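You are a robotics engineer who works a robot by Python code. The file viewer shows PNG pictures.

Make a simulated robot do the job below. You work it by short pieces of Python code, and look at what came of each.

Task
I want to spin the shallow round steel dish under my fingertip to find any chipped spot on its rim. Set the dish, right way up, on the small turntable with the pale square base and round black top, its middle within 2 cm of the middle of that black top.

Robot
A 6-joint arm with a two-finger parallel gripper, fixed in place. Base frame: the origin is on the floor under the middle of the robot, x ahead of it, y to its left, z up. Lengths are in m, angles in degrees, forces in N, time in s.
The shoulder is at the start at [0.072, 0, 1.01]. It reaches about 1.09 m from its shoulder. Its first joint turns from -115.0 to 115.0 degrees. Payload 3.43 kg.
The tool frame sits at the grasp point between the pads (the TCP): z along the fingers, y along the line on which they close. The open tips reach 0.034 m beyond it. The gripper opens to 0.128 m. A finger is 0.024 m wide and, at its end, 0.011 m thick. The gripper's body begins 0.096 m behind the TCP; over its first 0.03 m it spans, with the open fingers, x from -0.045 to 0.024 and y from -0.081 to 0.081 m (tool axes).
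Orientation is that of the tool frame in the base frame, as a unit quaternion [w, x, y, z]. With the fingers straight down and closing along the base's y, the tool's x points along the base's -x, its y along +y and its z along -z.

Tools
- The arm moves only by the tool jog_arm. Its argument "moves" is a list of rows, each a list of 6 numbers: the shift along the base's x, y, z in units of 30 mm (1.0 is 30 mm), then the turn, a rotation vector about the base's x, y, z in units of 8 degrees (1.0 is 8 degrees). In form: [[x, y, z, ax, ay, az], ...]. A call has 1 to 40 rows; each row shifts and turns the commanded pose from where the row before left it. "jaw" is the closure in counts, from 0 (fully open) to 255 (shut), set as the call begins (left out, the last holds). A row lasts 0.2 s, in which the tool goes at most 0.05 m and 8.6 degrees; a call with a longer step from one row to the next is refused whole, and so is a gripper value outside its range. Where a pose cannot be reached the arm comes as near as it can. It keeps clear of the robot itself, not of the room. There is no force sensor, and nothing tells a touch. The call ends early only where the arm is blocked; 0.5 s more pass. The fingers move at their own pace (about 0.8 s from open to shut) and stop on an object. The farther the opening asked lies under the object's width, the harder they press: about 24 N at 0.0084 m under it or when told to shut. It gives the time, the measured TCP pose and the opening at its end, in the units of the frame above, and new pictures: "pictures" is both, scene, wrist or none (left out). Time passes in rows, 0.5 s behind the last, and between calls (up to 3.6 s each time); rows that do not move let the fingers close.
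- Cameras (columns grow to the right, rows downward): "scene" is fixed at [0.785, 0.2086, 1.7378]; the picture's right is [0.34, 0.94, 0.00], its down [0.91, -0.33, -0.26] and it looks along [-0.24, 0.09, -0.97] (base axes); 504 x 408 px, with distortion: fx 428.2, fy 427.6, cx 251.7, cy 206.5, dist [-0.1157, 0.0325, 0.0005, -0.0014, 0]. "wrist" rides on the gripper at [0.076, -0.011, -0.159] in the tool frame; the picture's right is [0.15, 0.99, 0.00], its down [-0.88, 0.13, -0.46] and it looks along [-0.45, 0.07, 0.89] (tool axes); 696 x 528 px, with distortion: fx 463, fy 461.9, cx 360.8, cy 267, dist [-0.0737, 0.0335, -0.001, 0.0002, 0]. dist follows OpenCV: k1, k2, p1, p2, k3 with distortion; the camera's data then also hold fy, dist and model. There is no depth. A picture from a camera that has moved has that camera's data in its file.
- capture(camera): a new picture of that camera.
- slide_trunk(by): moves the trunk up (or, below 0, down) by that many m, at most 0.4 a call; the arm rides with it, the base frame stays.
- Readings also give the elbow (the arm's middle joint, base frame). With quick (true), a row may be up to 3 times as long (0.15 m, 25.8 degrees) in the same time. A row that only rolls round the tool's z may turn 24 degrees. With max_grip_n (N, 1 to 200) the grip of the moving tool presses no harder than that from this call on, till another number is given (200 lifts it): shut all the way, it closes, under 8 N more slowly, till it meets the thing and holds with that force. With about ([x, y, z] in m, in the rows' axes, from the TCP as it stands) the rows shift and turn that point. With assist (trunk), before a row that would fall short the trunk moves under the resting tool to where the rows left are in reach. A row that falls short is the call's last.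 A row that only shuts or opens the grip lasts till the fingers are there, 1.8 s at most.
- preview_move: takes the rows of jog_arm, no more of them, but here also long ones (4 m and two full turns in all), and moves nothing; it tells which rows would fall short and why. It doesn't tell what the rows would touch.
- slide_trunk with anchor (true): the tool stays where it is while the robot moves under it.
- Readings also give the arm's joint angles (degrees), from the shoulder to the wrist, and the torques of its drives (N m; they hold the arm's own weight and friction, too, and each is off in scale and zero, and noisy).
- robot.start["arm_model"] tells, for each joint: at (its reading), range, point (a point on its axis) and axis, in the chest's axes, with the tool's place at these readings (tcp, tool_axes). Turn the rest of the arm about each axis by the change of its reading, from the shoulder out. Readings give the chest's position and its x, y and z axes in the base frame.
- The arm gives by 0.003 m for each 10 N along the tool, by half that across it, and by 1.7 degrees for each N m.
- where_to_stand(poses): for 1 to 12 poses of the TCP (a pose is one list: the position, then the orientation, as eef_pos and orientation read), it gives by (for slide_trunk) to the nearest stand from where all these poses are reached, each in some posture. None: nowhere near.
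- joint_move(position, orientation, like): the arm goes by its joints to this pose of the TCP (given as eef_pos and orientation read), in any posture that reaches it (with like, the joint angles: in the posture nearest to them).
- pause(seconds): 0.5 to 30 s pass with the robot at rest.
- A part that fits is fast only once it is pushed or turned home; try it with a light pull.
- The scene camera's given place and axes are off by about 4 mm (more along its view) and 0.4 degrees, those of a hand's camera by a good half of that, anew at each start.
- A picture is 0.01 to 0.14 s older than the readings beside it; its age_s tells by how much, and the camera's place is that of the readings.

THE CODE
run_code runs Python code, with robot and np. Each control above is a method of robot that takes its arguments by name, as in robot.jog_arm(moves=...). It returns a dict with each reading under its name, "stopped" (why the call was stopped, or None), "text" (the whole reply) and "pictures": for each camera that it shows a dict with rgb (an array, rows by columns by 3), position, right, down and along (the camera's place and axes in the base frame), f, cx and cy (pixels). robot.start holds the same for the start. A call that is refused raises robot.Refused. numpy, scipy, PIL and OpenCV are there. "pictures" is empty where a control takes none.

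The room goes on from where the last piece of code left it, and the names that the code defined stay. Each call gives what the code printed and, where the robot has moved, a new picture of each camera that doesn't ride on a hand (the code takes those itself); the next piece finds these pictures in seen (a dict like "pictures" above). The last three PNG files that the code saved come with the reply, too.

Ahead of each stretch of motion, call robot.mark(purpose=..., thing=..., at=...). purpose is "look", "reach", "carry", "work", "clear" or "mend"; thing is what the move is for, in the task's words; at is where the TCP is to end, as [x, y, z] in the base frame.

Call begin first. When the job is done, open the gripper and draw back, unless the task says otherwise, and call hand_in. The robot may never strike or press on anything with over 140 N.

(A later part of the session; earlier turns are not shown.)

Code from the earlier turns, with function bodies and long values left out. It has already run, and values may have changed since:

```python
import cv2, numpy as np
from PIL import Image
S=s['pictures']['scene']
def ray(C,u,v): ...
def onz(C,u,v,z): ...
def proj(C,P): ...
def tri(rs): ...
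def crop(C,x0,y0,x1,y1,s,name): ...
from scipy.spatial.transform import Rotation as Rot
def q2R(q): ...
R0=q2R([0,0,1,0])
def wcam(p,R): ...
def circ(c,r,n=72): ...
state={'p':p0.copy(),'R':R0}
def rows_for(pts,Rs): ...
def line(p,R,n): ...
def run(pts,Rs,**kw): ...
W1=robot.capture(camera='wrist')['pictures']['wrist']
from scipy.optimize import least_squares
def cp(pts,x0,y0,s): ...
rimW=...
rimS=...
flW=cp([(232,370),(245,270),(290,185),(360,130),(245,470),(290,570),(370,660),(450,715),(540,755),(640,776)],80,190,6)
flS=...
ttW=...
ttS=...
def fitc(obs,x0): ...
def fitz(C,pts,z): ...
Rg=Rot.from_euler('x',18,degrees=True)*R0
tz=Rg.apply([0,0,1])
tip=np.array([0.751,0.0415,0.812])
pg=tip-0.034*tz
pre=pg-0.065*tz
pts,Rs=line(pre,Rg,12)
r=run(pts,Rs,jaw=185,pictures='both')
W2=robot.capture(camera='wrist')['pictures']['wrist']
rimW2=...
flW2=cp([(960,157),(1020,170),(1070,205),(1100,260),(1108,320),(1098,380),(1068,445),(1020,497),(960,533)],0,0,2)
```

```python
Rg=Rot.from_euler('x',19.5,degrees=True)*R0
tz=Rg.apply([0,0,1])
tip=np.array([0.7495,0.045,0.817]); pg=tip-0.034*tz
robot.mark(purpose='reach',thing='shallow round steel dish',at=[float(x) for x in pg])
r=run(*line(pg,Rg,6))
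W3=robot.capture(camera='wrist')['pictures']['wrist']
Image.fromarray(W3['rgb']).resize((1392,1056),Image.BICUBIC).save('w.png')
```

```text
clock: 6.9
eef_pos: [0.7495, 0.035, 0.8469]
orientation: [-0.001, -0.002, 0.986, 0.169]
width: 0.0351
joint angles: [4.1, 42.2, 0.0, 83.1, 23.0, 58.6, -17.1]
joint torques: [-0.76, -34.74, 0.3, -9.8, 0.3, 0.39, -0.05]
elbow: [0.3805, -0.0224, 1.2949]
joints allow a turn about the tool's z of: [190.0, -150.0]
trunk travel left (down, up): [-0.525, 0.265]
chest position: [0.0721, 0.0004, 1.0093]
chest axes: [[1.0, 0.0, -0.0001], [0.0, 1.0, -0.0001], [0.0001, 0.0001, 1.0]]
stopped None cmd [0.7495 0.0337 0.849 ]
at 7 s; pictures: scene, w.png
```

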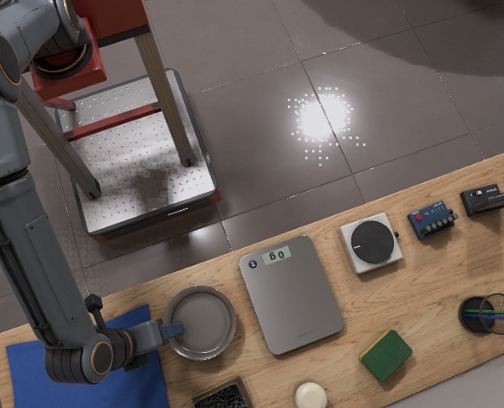

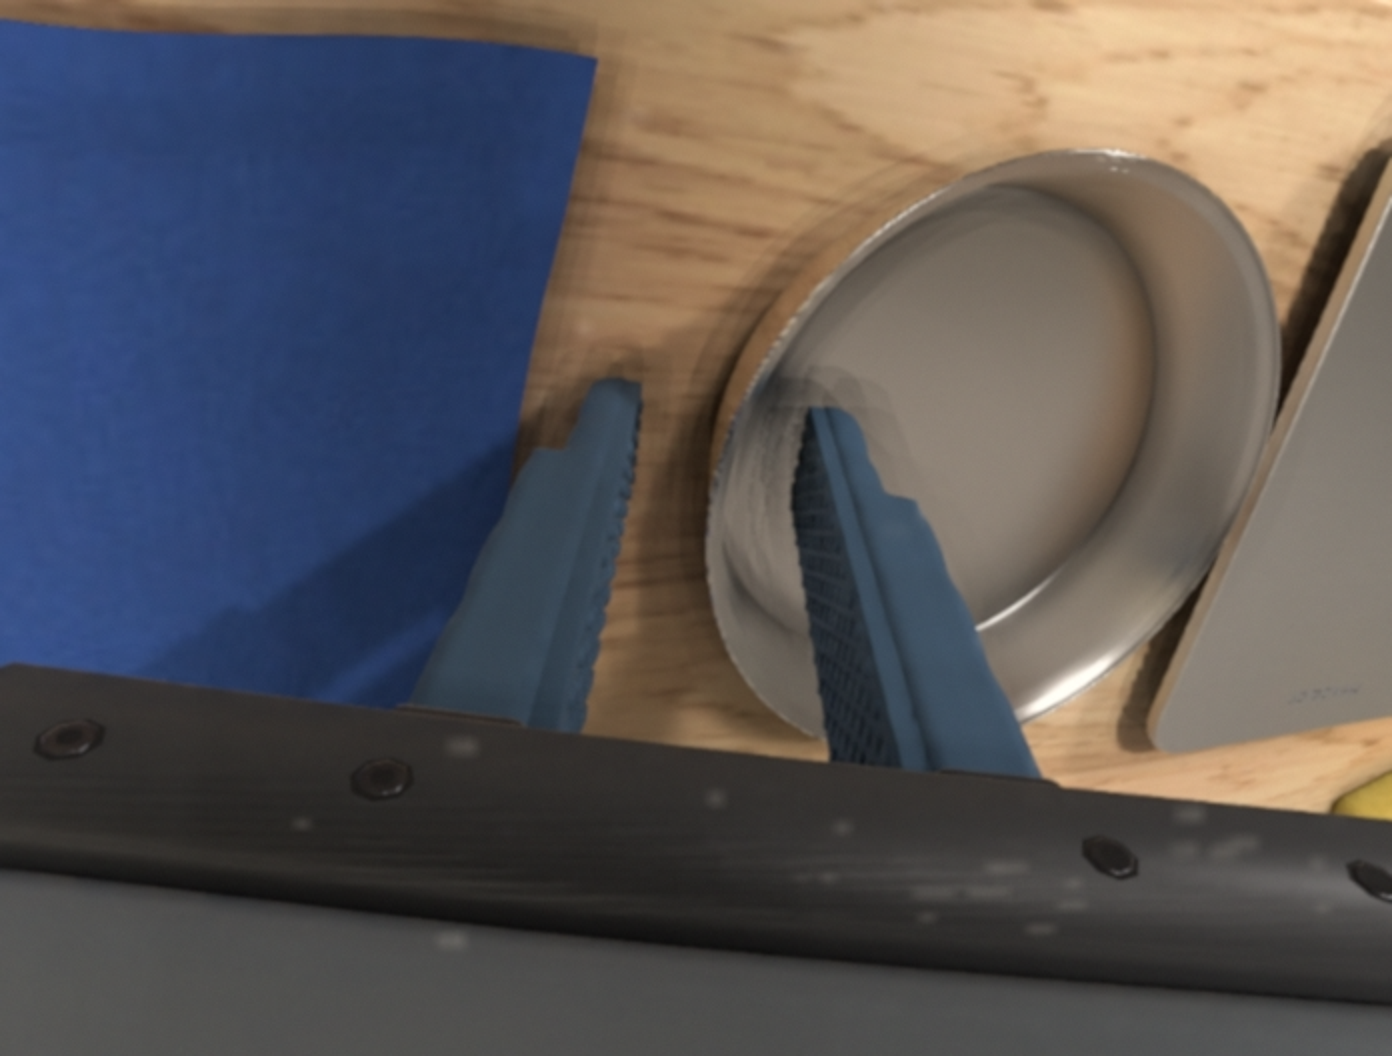

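```python
r=robot.jog_arm(moves=[[0,0,0,0,0,0]],jaw=255)
print(r['text'])
W4=robot.capture(camera='wrist')['pictures']['wrist']
Image.fromarray(W4['rgb']).resize((1392,1056),Image.BICUBIC).save('w.png')
```

```text
clock: 7.9
eef_pos: [0.7498, 0.0353, 0.8474]
orientation: [-0.002, -0.001, 0.986, 0.169]
width: 0.0047
joint angles: [4.1, 42.3, 0.0, 82.9, 23.0, 58.7, -16.9]
joint torques: [0.46, -33.27, 0.32, -9.63, -0.13, 0.73, -0.08]
elbow: [0.3805, -0.0224, 1.2949]
joints allow a turn about the tool's z of: [190.0, -150.0]
trunk travel left (down, up): [-0.525, 0.265]
chest position: [0.0721, 0.0004, 1.0093]
chest axes: [[1.0, 0.0001, -0.0001], [-0.0001, 1.0, 0.0], [0.0001, 0.0, 1.0]]
at 8 s; pictures: scene, w.png
```

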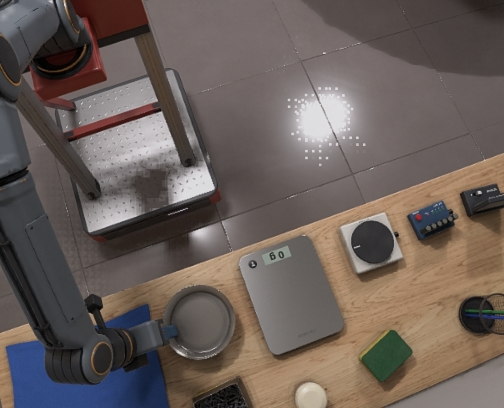

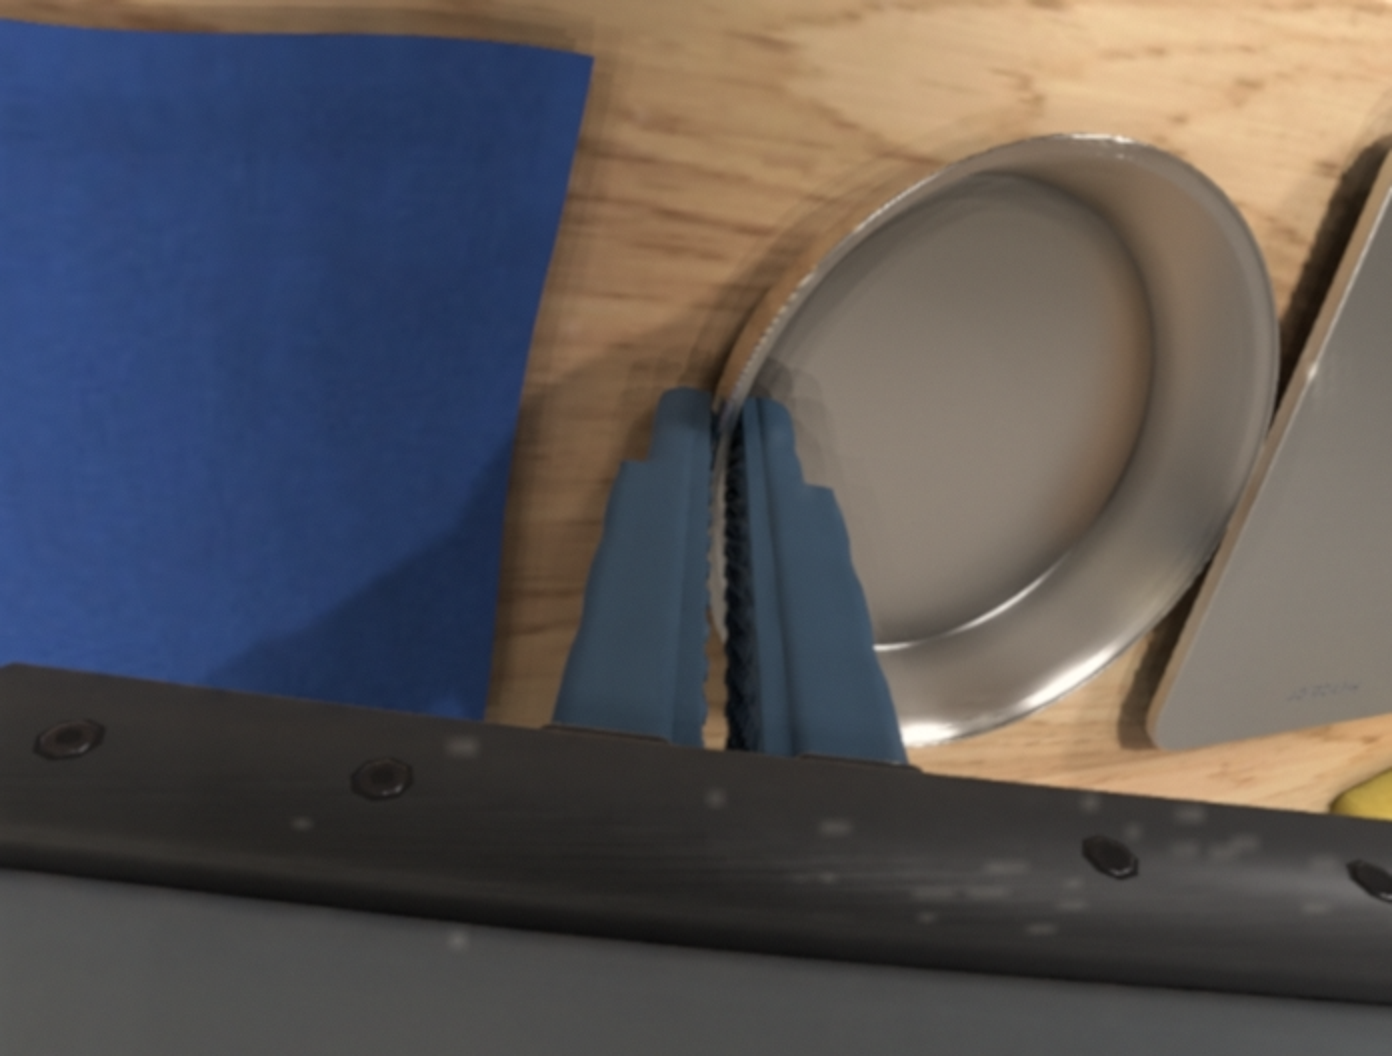

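```python
place=np.array([0.715,0.434,0.888])
robot.mark(purpose='carry',thing='shallow round steel dish',at=[float(x) for x in place])
r=run(*line(pg+np.array([-0.002,0.015,0.085]),Rg,7),pictures='scene')
S5=r['pictures']['scene']
W5=robot.capture(camera='wrist')['pictures']['wrist']
Image.fromarray(W5['rgb']).resize((1392,1056),Image.BICUBIC).save('w.png')
```

```text
clock: 9.8
eef_pos: [0.7479, 0.0506, 0.9343]
orientation: [-0.002, -0.002, 0.986, 0.166]
width: 0.0048
joint angles: [2.8, 36.4, 0.0, 80.3, 21.0, 66.0, -12.1]
joint torques: [-0.56, -34.46, 0.32, -12.57, 0.81, 0.49, -0.06]
elbow: [0.3574, -0.0161, 1.319]
joints allow a turn about the tool's z of: [180.0, -160.0]
trunk travel left (down, up): [-0.525, 0.265]
chest position: [0.0722, 0.0003, 1.0093]
chest axes: [[1.0, 0.0, -0.0002], [0.0, 1.0, 0.0], [0.0002, 0.0, 1.0]]
stopped None cmd [0.7475 0.0487 0.934 ]
at 10 s; pictures: scene, w.png
```

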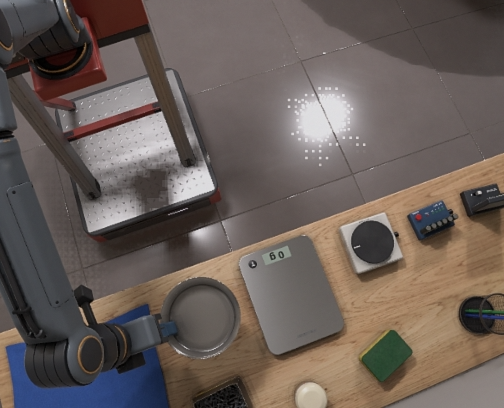

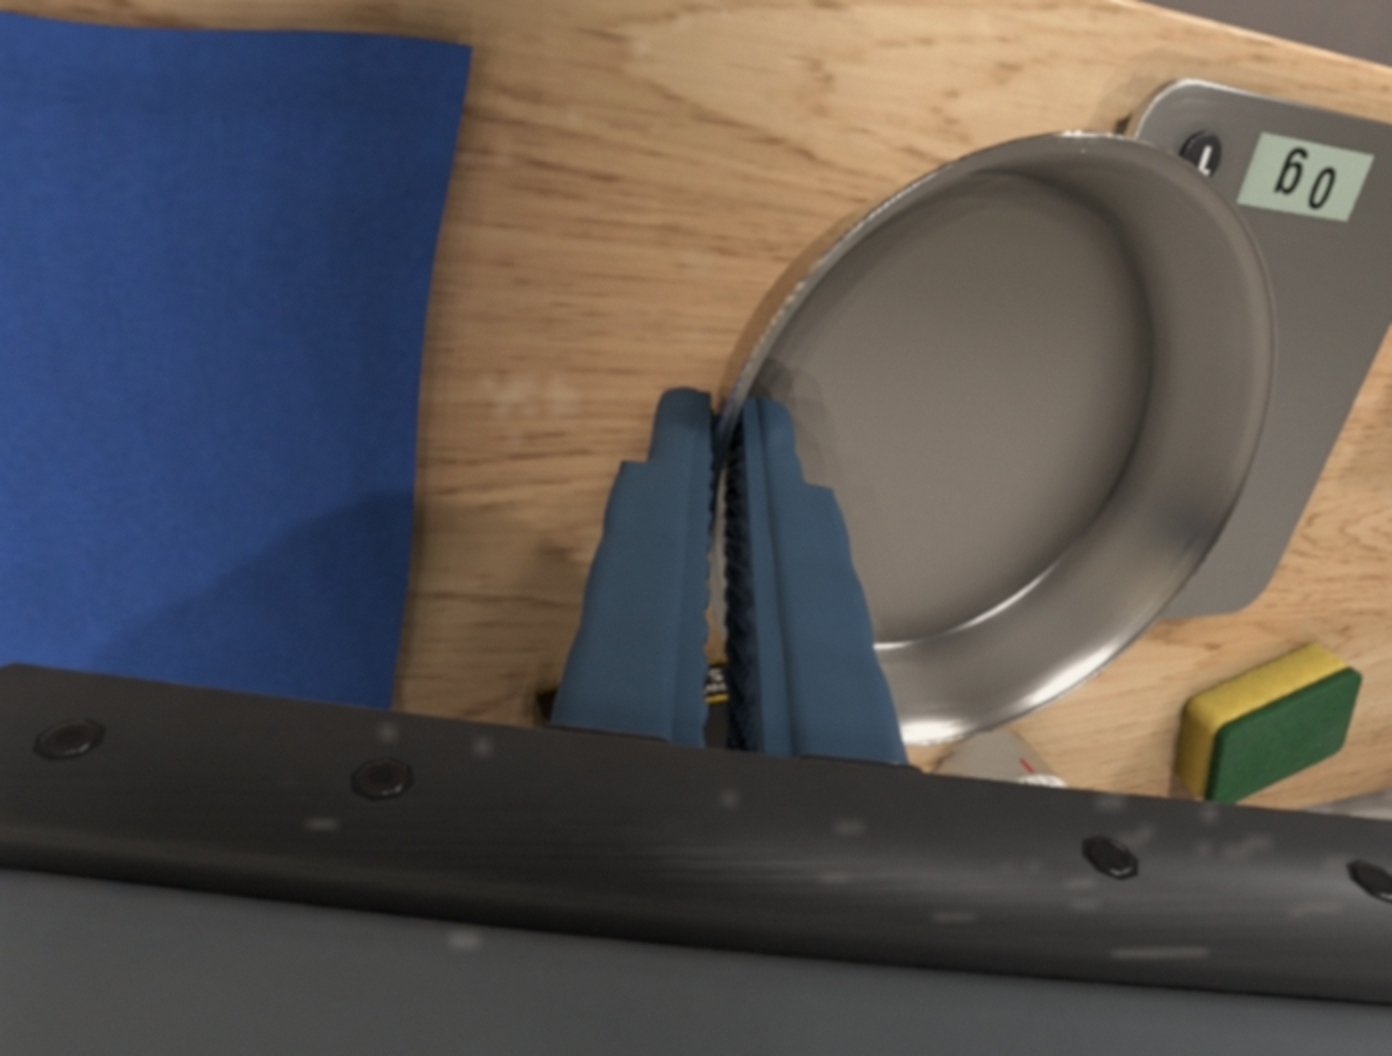

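```python
from scipy.ndimage import map_coordinates
rimW3=cp([(1100,149),(1160,162),(1215,200),(1260,270),(1280,350),(1275,430),(1245,510),(1200,588),(1140,650),(1080,692),(1025,720),(815,737),(765,705),(725,650),(708,580),(712,490),(735,420),(780,340),(830,275),(890,222),(960,181),(1030,157)],0,0,2)
rimW5=cp([(1075,131),(1140,140),(1200,175),(1250,240),(1275,320),(1272,410),(1248,490),(1205,570),(1150,632),(1080,688),(1000,727),(920,745),(735,400),(775,325),(825,258),(885,203),(950,164),(1010,141)],0,0,2)
flW3=cp([(1000,185),(1060,198),(1110,235),(1145,295),(1156,360),(1145,440),(1110,515),(1055,580),(985,627)],0,0,2)
flW5=cp([(1000,171),(1060,188),(1110,230),(1143,290),(1154,360),(1142,435),(1105,512),(1045,578),(965,628),(885,647)],0,0,2)
def fit5(C,sets,x0):
    def res(x):
        n=Rot.from_rotvec([x[3],x[4],0]).apply([0,0,1]); out=[]
        for pts,r,dz in sets:
            c=x[:3]+n*dz
            for u,v in pts:
                o,d=ray(C,u,v); P=o+d*((c-o)@n)/(d@n); out.append(np.linalg.norm(P-c)-r)
        return np.array(out)
    f=least_squares(res,x0); return f.x[:3].round(4),np.degrees(f.x[3:]).round(1),f.fun.std().round(5)
C3=wcam(pg,Rg); 
print('on table',fit5(C3,[(rimW3,0.0752,0),(flW3,0.0634,-0.0287)],[.75,.11,.84,0,0]))
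print('in hand ',fit5(C3,[(rimW5,0.0752,0),(flW5,0.0634,-0.0287)],[.75,.11,.84,0,0]))
print(W3['position'],C3['position'],W4['position'],W5['position']-state['p']+pg)
print('cloth',tri([ray(W1,80,173.5),ray(W2,328,27),ray(W3,298,29),ray(W5,235.5,22.5)]))
print('T',tri([ray(W1,340,212.5),ray(W2,688.5,87),ray(W5,600,77)]))
hover=np.array([0.715,0.434,0.922])
pts,Rs=line(hover,Rg,14)
print(robot.preview_move(moves=rows_for(pts,Rs)+[[0,0,-1.3,0,0,0]])['text'])
```

```text
on table (array([0.7499, 0.1115, 0.8422]), array([0.8, 0.2]), np.float64(0.00074))
in hand  (array([0.7466, 0.1117, 0.8407]), array([ 0.4, -1.5]), np.float64(0.00056))
[ 0.6722 -0.0299  0.9949] [ 0.6716     -0.02816966  0.99636349] [ 0.6727 -0.0296  0.9954] [ 0.6715 -0.029   0.9945]
cloth (array([0.67284219, 0.01386442, 0.79985121]), [np.float64(0.0010481291254331659), np.float64(0.0012988692810289664), np.float64(0.000655780152873859), np.float64(0.0013159940582762608)])
T (array([0.66932679, 0.25524526, 0.81742427]), [np.float64(0.0012877780386987073), np.float64(0.0009460330186952752), np.float64(0.0019301894366023473)])
every row is in reach
at 10 s; pictures: scene
```

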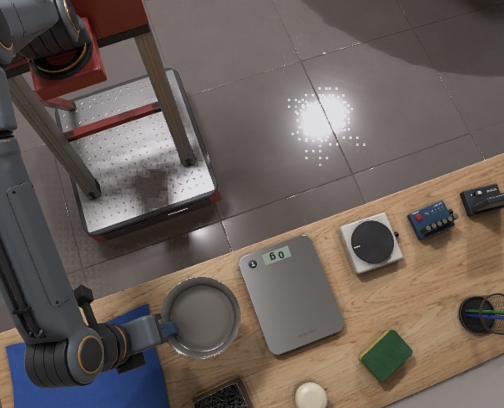

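```python
Rp=Rot.from_rotvec(np.radians([0.4,1.5,0]))*Rg
hover=np.array([0.718,0.434,0.920])
robot.mark(purpose='carry',thing='shallow round steel dish',at=[0.718,0.434,0.888])
r=run(*line(hover,Rp,14),pictures='scene')
S6=r['pictures']['scene']
W6=robot.capture(camera='wrist')['pictures']['wrist']
Image.fromarray(W6['rgb']).resize((1392,1056),Image.BICUBIC).save('w.png')
crop(S6,300,170,450,300,7,'s.png')
```

```text
clock: 13.1
eef_pos: [0.7175, 0.435, 0.9189]
orientation: [-0.013, 0.004, 0.985, 0.172]
width: 0.0048
joint angles: [-28.2, 46.6, 0.0, 64.6, 20.5, 62.0, 20.0]
joint torques: [-1.43, -39.46, 0.04, -12.86, 0.72, -0.06, -0.16]
elbow: [0.3651, 0.1596, 1.2706]
joints allow a turn about the tool's z of: [150.0, -190.0]
trunk travel left (down, up): [-0.525, 0.265]
chest position: [0.0722, 0.0005, 1.0093]
chest axes: [[1.0, 0.0, -0.0001], [0.0, 1.0, -0.0002], [0.0001, 0.0002, 1.0]]
stopped None cmd [0.718 0.434 0.92 ]
at 13 s; pictures: scene, w.png, s.png
```

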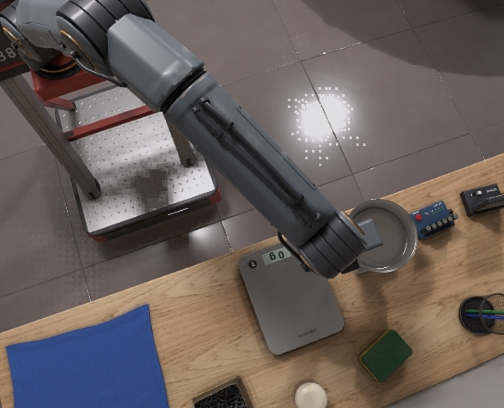

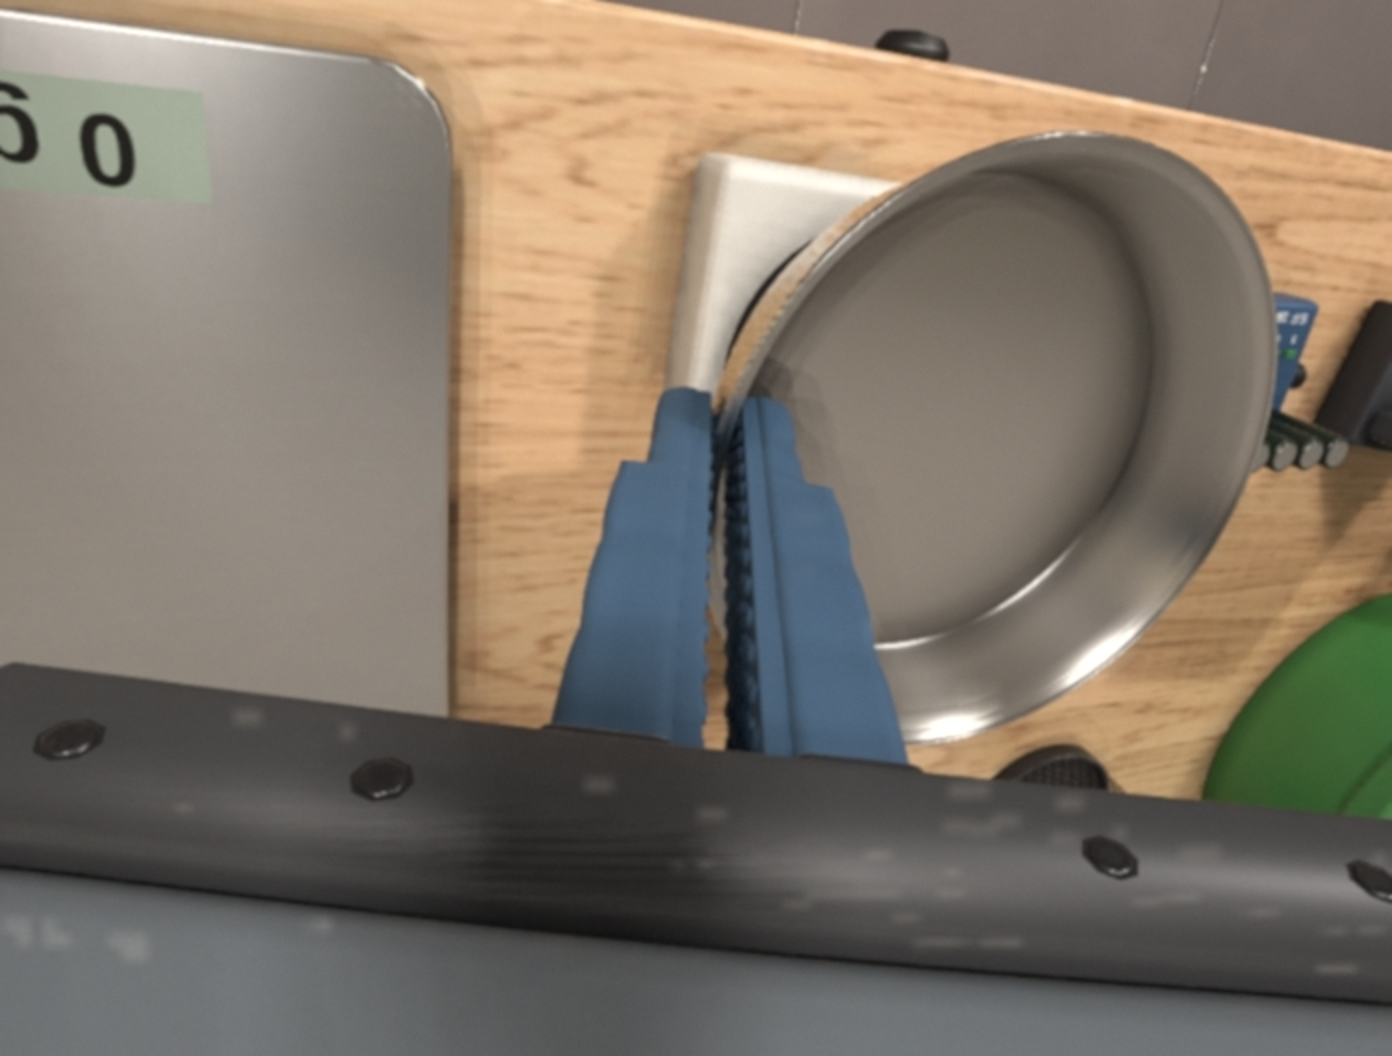

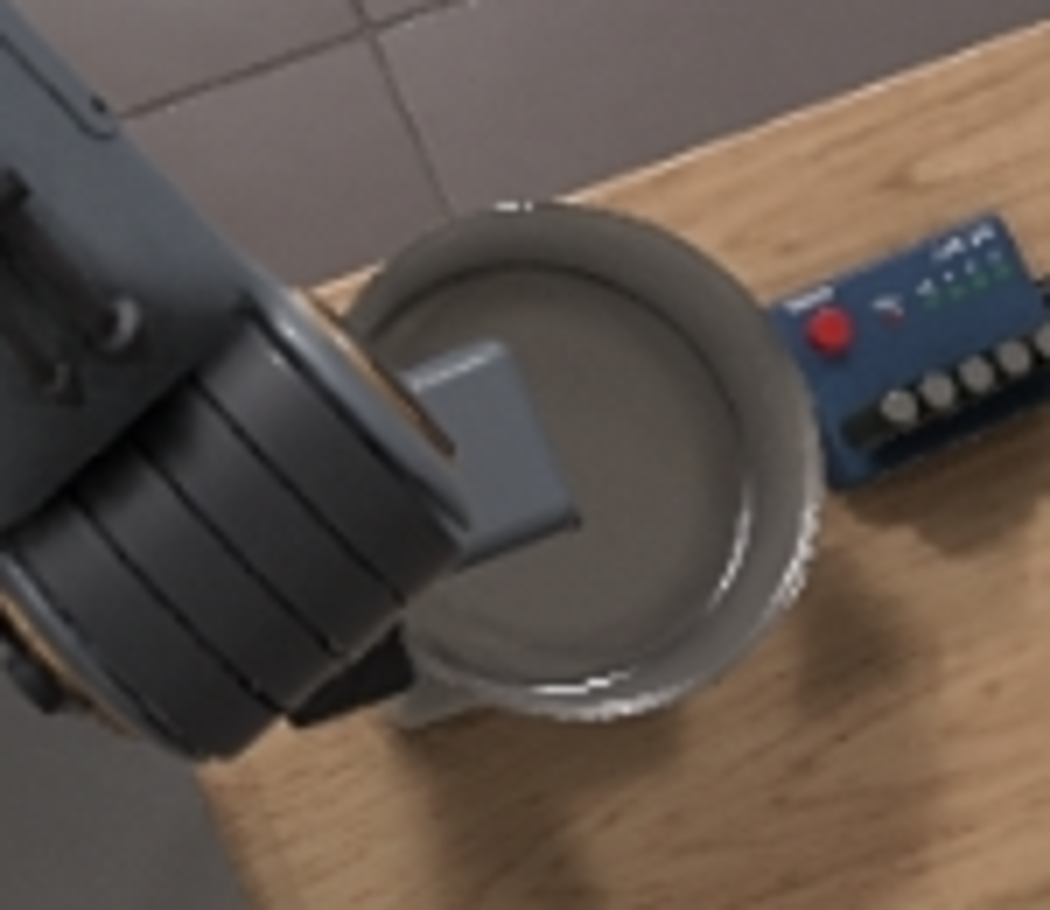

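```python
crop(W6,320,60,470,210,7,'w.png')
C6=wcam(state['p'],state['R']); print(W6['position'],C6['position'])
print('dish',fit5(W6,[(rimW5,0.0752,0),(flW5,0.0634,-0.0287)],[.715,.51,.91,0,0]),fit5(C6,[(rimW5,0.0752,0),(flW5,0.0634,-0.0287)],[.715,.51,.91,0,0]))
rimS6=cp([(540,200),(640,220),(730,277),(795,365),(823,470),(808,570),(755,650),(690,698),(600,720),(500,705),(430,225),(370,280)],300,170,7)
for z in (0.905,0.91,0.915): print('scene dish',fitz(S6,rimS6,z))
cW1=cp([(350,147)],510,215,6)[0]; cS=cp([(165,325)],325,195,10)[0]
print('base top corner',tri([ray(W1,*cW1),ray(W6,363.5,81)]),tri([ray(W1,*cW1),ray(S,*cS)]),tri([ray(W6,363.5,81),ray(S,*cS)]))
print('base bottom corner',tri([ray(W1,*cp([(290,90)],510,215,6)[0]),ray(W6,350,77)]))
arc=cp([(810,241),(780,266),(755,296),(738,325),(729,348)],0,0,2)
for z in (0.83,0.835,0.84,0.845):
    c=fitz(W1,ttW,z); print(z,c,[round(float(np.hypot(*(onz(W6,u,v,z)[:2]-c[:2]))-c[3]),4) for u,v in arc])
```

```text
[0.6447 0.3712 1.0673] [0.64397724 0.37114584 1.06886724]
dish (array([0.7157, 0.5118, 0.9103]), array([ 0.7, -0. ]), np.float64(0.00057)) (array([0.7149, 0.5121, 0.9122]), array([ 0.8, -0. ]), np.float64(0.00056))
scene dish [0.7166 0.5074 0.905  0.0757]
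scene dish [0.717  0.5057 0.91   0.0753]
scene dish [0.7174 0.5039 0.915  0.0748]
base top corner (array([0.66007675, 0.46145552, 0.83045286]), [np.float64(0.00030509358592830933), np.float64(0.0003050935859283174)]) (array([0.66301443, 0.46299367, 0.82423781]), [np.float64(0.0022276129428830636), np.float64(0.0022276129428828)]) (array([0.66202767, 0.46524703, 0.81500514]), [np.float64(0.0018707865338930948), np.float64(0.0018707865338930616)])
base bottom corner (array([0.66052684, 0.46188476, 0.80675352]), [np.float64(7.605542259293173e-06), np.float64(7.6055422591096115e-06)])
0.83 [0.7175 0.5187 0.83   0.0473] [0.0027, 0.0027, 0.0029, 0.0032, 0.0032]
0.835 [0.7149 0.5152 0.835  0.0467] [0.0012, 0.0013, 0.0016, 0.002, 0.0022]
0.84 [0.7123 0.5116 0.84   0.0461] [-0.0004, -0.0002, 0.0002, 0.0008, 0.0011]
0.845 [0.7098 0.5081 0.845  0.0454] [-0.0018, -0.0015, -0.0009, -0.0002, 0.0002]
at 13 s; pictures: w.png
```

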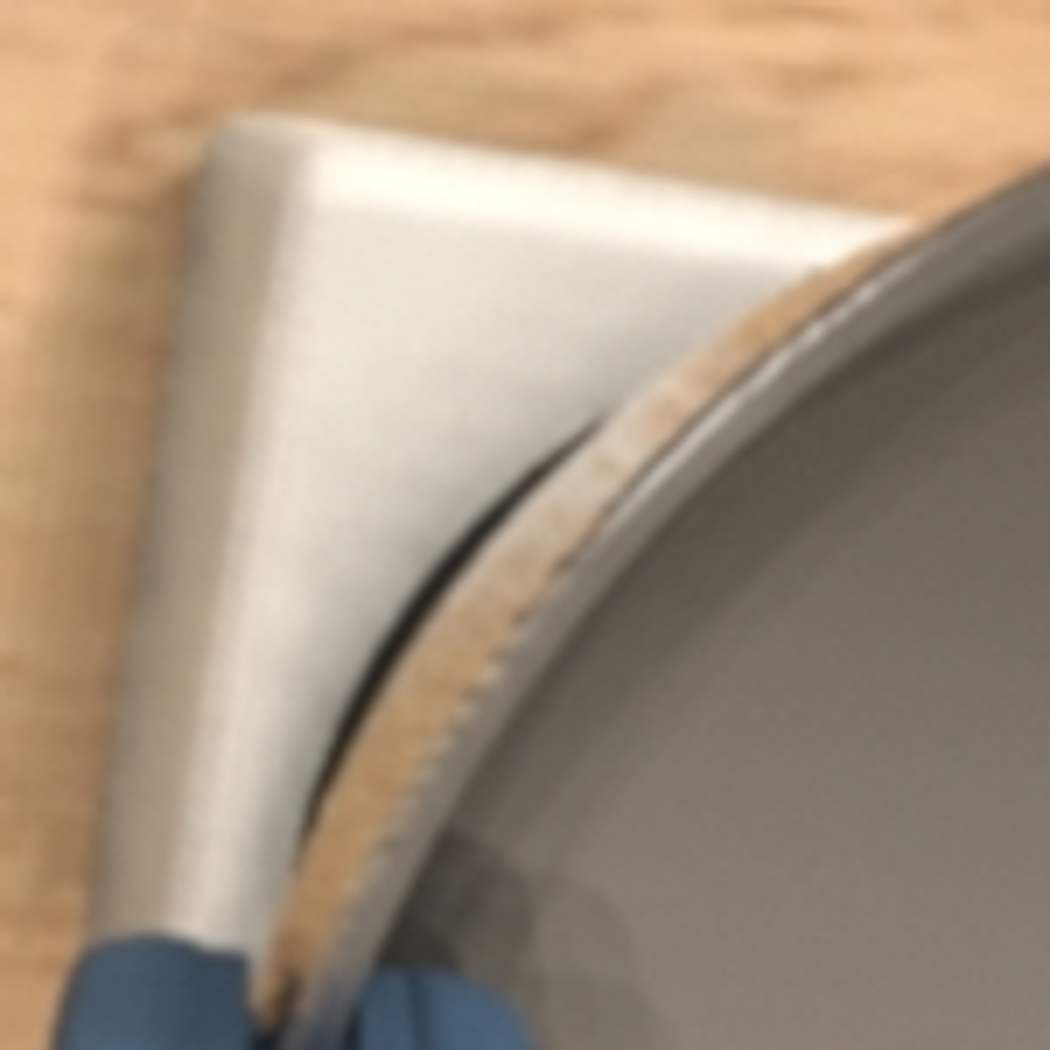

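```python
place=np.array([0.717,0.435,0.8875])
robot.mark(purpose='carry',thing='shallow round steel dish',at=[float(x) for x in place])
r=run(*line(place,Rp,7),pictures='scene')
S7=r['pictures']['scene']
W7=robot.capture(camera='wrist')['pictures']['wrist']
Image.fromarray(W7['rgb']).resize((1392,1056),Image.BICUBIC).save('w.png')
d=np.dstack([W6['rgb'].mean(2),W7['rgb'].mean(2),W7['rgb'].mean(2)]).astype(np.uint8)
Image.fromarray(d[40:400,300:680]).resize((1140,1080),Image.BICUBIC).save('d.png')
```

```text
clock: 14.9
eef_pos: [0.716, 0.4353, 0.8865]
orientation: [-0.013, 0.004, 0.985, 0.172]
width: 0.0048
joint angles: [-28.3, 48.1, 0.0, 66.6, 21.2, 58.7, 18.6]
joint torques: [-0.62, -39.59, -0.36, -12.72, 0.75, -0.06, -0.14]
elbow: [0.3739, 0.1611, 1.2621]
joints allow a turn about the tool's z of: [150.0, -190.0]
trunk travel left (down, up): [-0.525, 0.265]
chest position: [0.0722, 0.0005, 1.0093]
chest axes: [[1.0, 0.0, -0.0002], [0.0, 1.0, -0.0002], [0.0002, 0.0002, 1.0]]
stopped None cmd [0.717  0.435  0.8875]
at 15 s; pictures: scene, w.png, d.png
```

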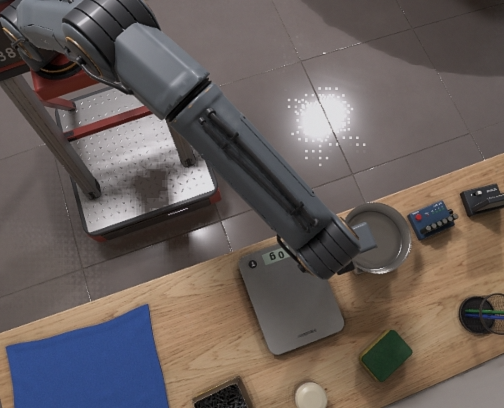

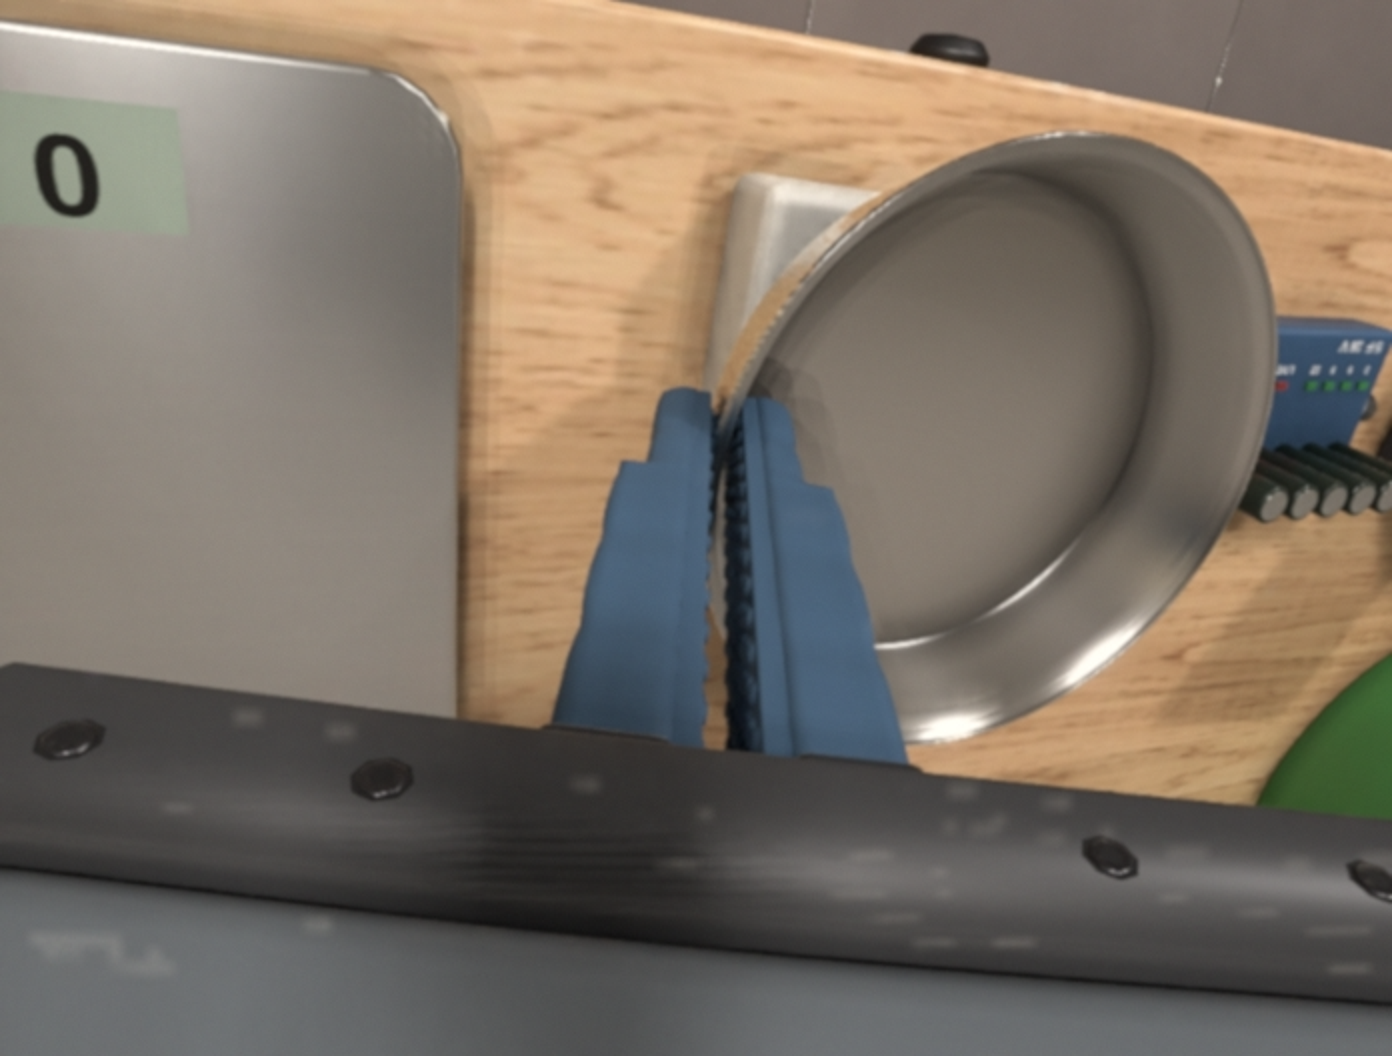

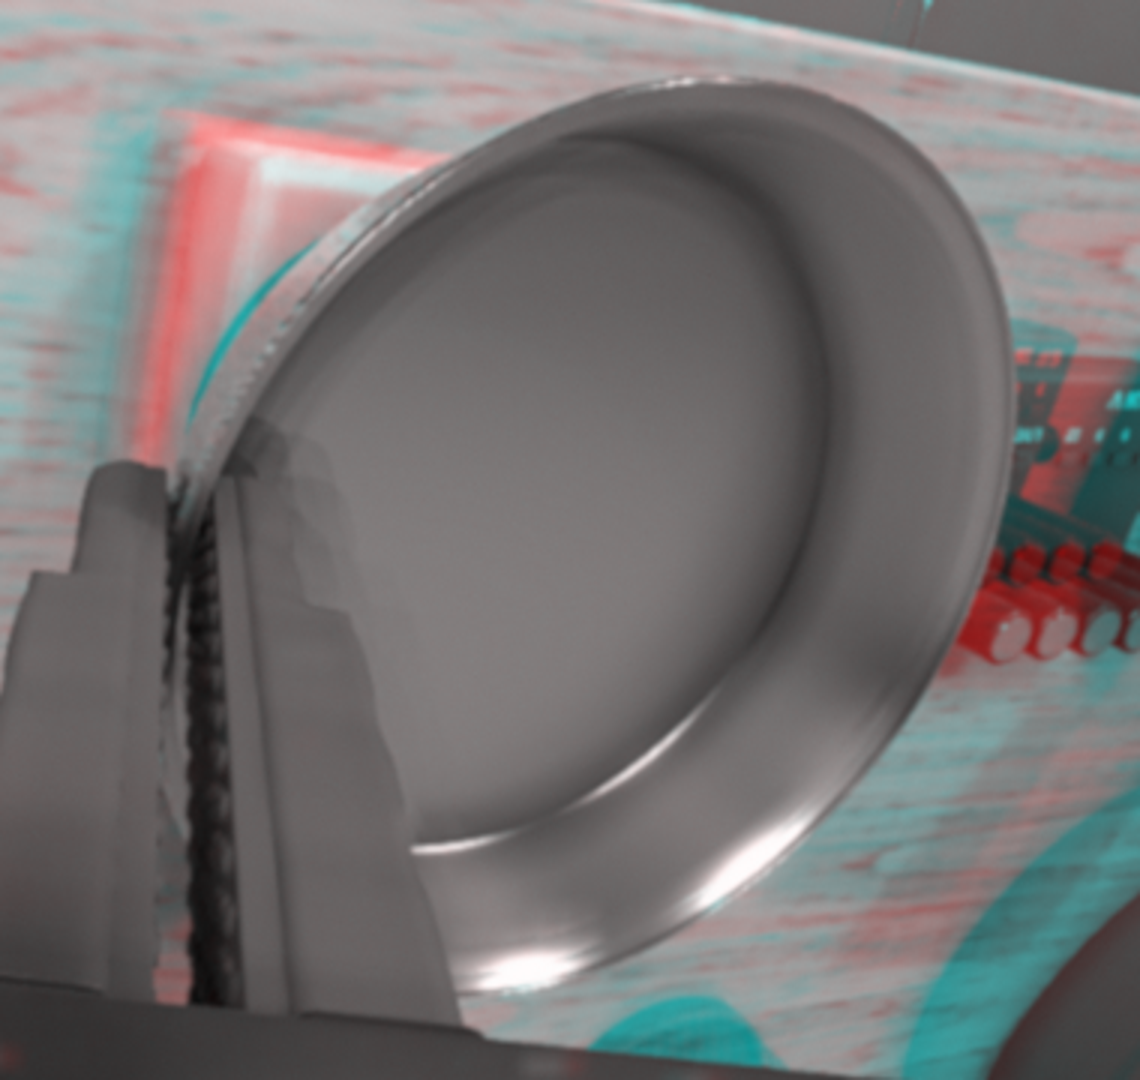

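```python
print('base top corner',tri([ray(W1,*cW1),ray(W6,363.5,81),ray(W7,385,93)]))
place=np.array([0.717,0.435,0.8845])
robot.mark(purpose='carry',thing='shallow round steel dish',at=[float(x) for x in place])
r=run(*line(place,Rp,2))
W8=robot.capture(camera='wrist')['pictures']['wrist']
d=np.dstack([W7['rgb'].mean(2),W8['rgb'].mean(2),W8['rgb'].mean(2)]).astype(np.uint8)
Image.fromarray(d[40:400,300:680]).resize((1140,1080),Image.BICUBIC).save('d.png')
```

```text
base top corner (array([0.66084834, 0.46189057, 0.82870424]), [np.float64(0.0008190720015746807), np.float64(0.0005130886490576571), np.float64(0.0011039034482569923)])
clock: 15.3
eef_pos: [0.7173, 0.4368, 0.8865]
orientation: [-0.011, 0.003, 0.985, 0.173]
width: 0.0048
joint angles: [-28.3, 48.1, 0.0, 66.8, 21.5, 58.3, 18.3]
joint torques: [0.06, -36.54, 0.0, -11.42, 0.41, 0.17, -0.01]
elbow: [0.3739, 0.1611, 1.2621]
joints allow a turn about the tool's z of: [150.0, -190.0]
trunk travel left (down, up): [-0.525, 0.265]
chest position: [0.0721, 0.0004, 1.0094]
chest axes: [[1.0, 0.0, 0.0], [0.0, 1.0, -0.0001], [0.0, 0.0001, 1.0]]
stopped None cmd [0.717  0.435  0.8845]
at 15 s; pictures: scene, d.png
```

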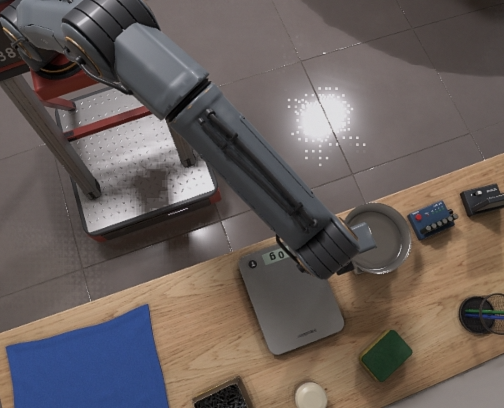

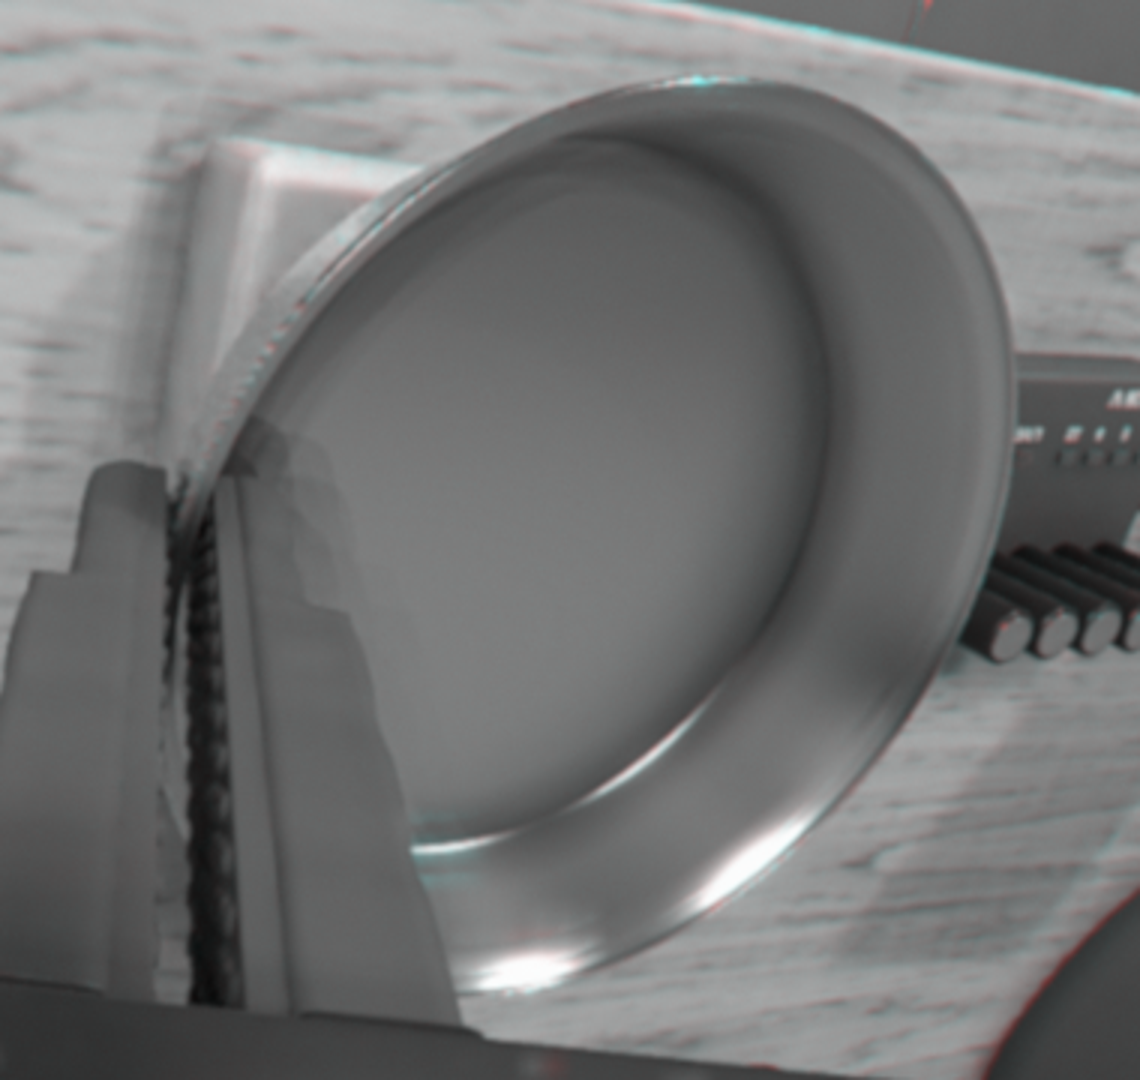

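```python
tzp=Rp.apply([0,0,1])
out=place-0.07*tzp+np.array([-0.10,-0.06,0.09])
robot.mark(purpose='clear',thing='shallow round steel dish',at=[float(x) for x in out])
r=robot.jog_arm(moves=[[0,0,0,0,0,0]],jaw=190); print(r['text'])
W9=robot.capture(camera='wrist')['pictures']['wrist']
Image.fromarray(W9['rgb']).resize((1392,1056),Image.BICUBIC).save('w.png')
```

```text
clock: 16.1
eef_pos: [0.7157, 0.4361, 0.8826]
orientation: [-0.012, 0.002, 0.985, 0.171]
width: 0.0332
joint angles: [-28.4, 48.2, 0.0, 66.9, 21.2, 58.3, 18.6]
joint torques: [-0.83, -37.3, 0.51, -12.32, 0.17, 0.25, -0.02]
elbow: [0.3721, 0.1644, 1.2593]
joints allow a turn about the tool's z of: [150.0, -190.0]
trunk travel left (down, up): [-0.525, 0.265]
chest position: [0.0721, 0.0004, 1.0093]
chest axes: [[1.0, 0.0, 0.0], [0.0, 1.0, -0.0001], [0.0, 0.0001, 1.0]]
at 16 s; pictures: scene, w.png
```

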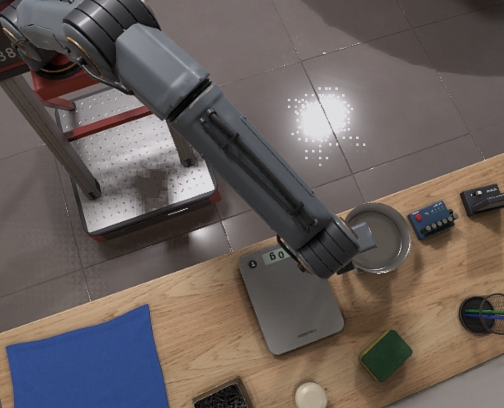

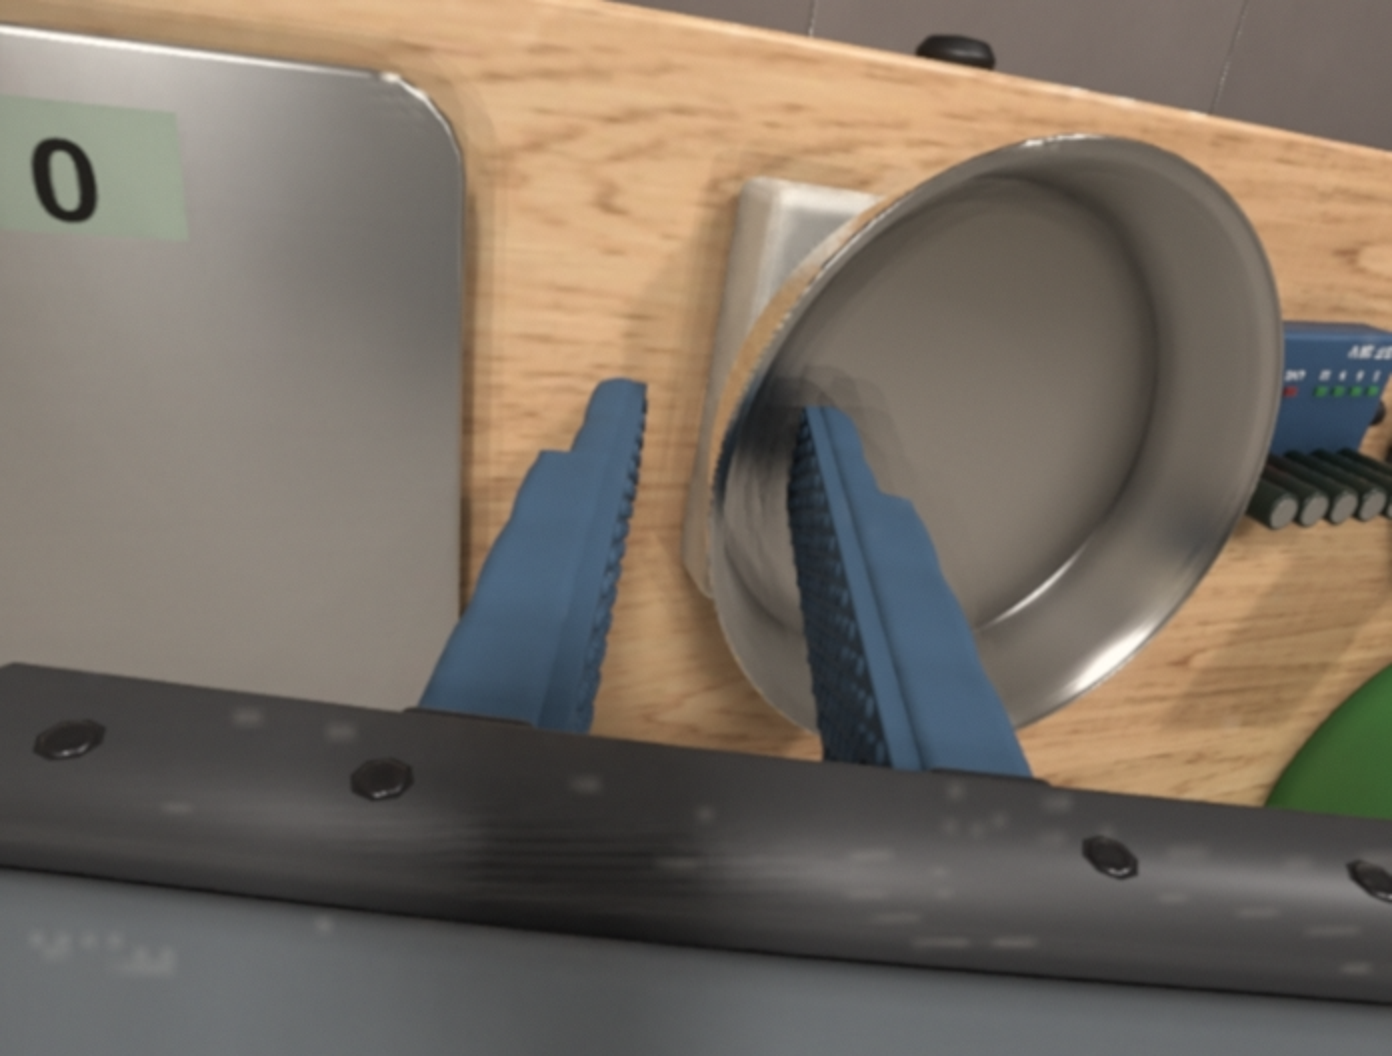

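```python
out=np.array([0.60,0.37,1.05])
robot.mark(purpose='clear',thing='shallow round steel dish',at=[float(x) for x in out])
r=run(*line(place-0.075*tzp,Rp,5))
r=run(*line(out,R0,7),jaw=0,pictures='scene')
S10=robot.capture(camera='scene')['pictures']['scene']
W10=robot.capture(camera='wrist')['pictures']['wrist']
Image.fromarray(W10['rgb']).resize((1392,1056),Image.BICUBIC).save('w.png')
crop(S10,300,170,450,300,7,'s.png')
```

```text
clock: 17.6
eef_pos: [0.7183, 0.41, 0.9552]
orientation: [-0.012, 0.002, 0.985, 0.171]
width: 0.0332
joint angles: [-26.5, 43.3, 0.0, 65.4, 20.1, 64.9, 19.3]
joint torques: [-0.22, -35.79, -0.1, -11.25, 0.19, 0.28, -0.01]
elbow: [0.3576, 0.1429, 1.2883]
joints allow a turn about the tool's z of: [150.0, -190.0]
trunk travel left (down, up): [-0.525, 0.265]
chest position: [0.0722, 0.0004, 1.0093]
chest axes: [[1.0, 0.0, -0.0001], [0.0, 1.0, -0.0001], [0.0001, 0.0001, 1.0]]
stopped None cmd [0.7188 0.4095 0.955 ]
clock: 19.3
eef_pos: [0.6001, 0.3693, 1.0494]
orientation: [0.0, 0.001, 1.0, 0.0]
width: 0.1276
joint angles: [-35.1, 27.1, 0.0, 77.3, 0.0, 75.5, 35.1]
joint torques: [-0.42, -28.71, 0.13, -12.16, 0.04, 0.37, -0.17]
elbow: [0.2592, 0.1313, 1.3652]
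joints allow a turn about the tool's z of: [130.0, -200.0]
trunk travel left (down, up): [-0.525, 0.265]
chest position: [0.0721, 0.0004, 1.0093]
chest axes: [[1.0, 0.0, 0.0], [0.0, 1.0, -0.0001], [0.0, 0.0001, 1.0]]
stopped None cmd [0.6  0.37 1.05]
at 19 s; pictures: scene, w.png, s.png
```

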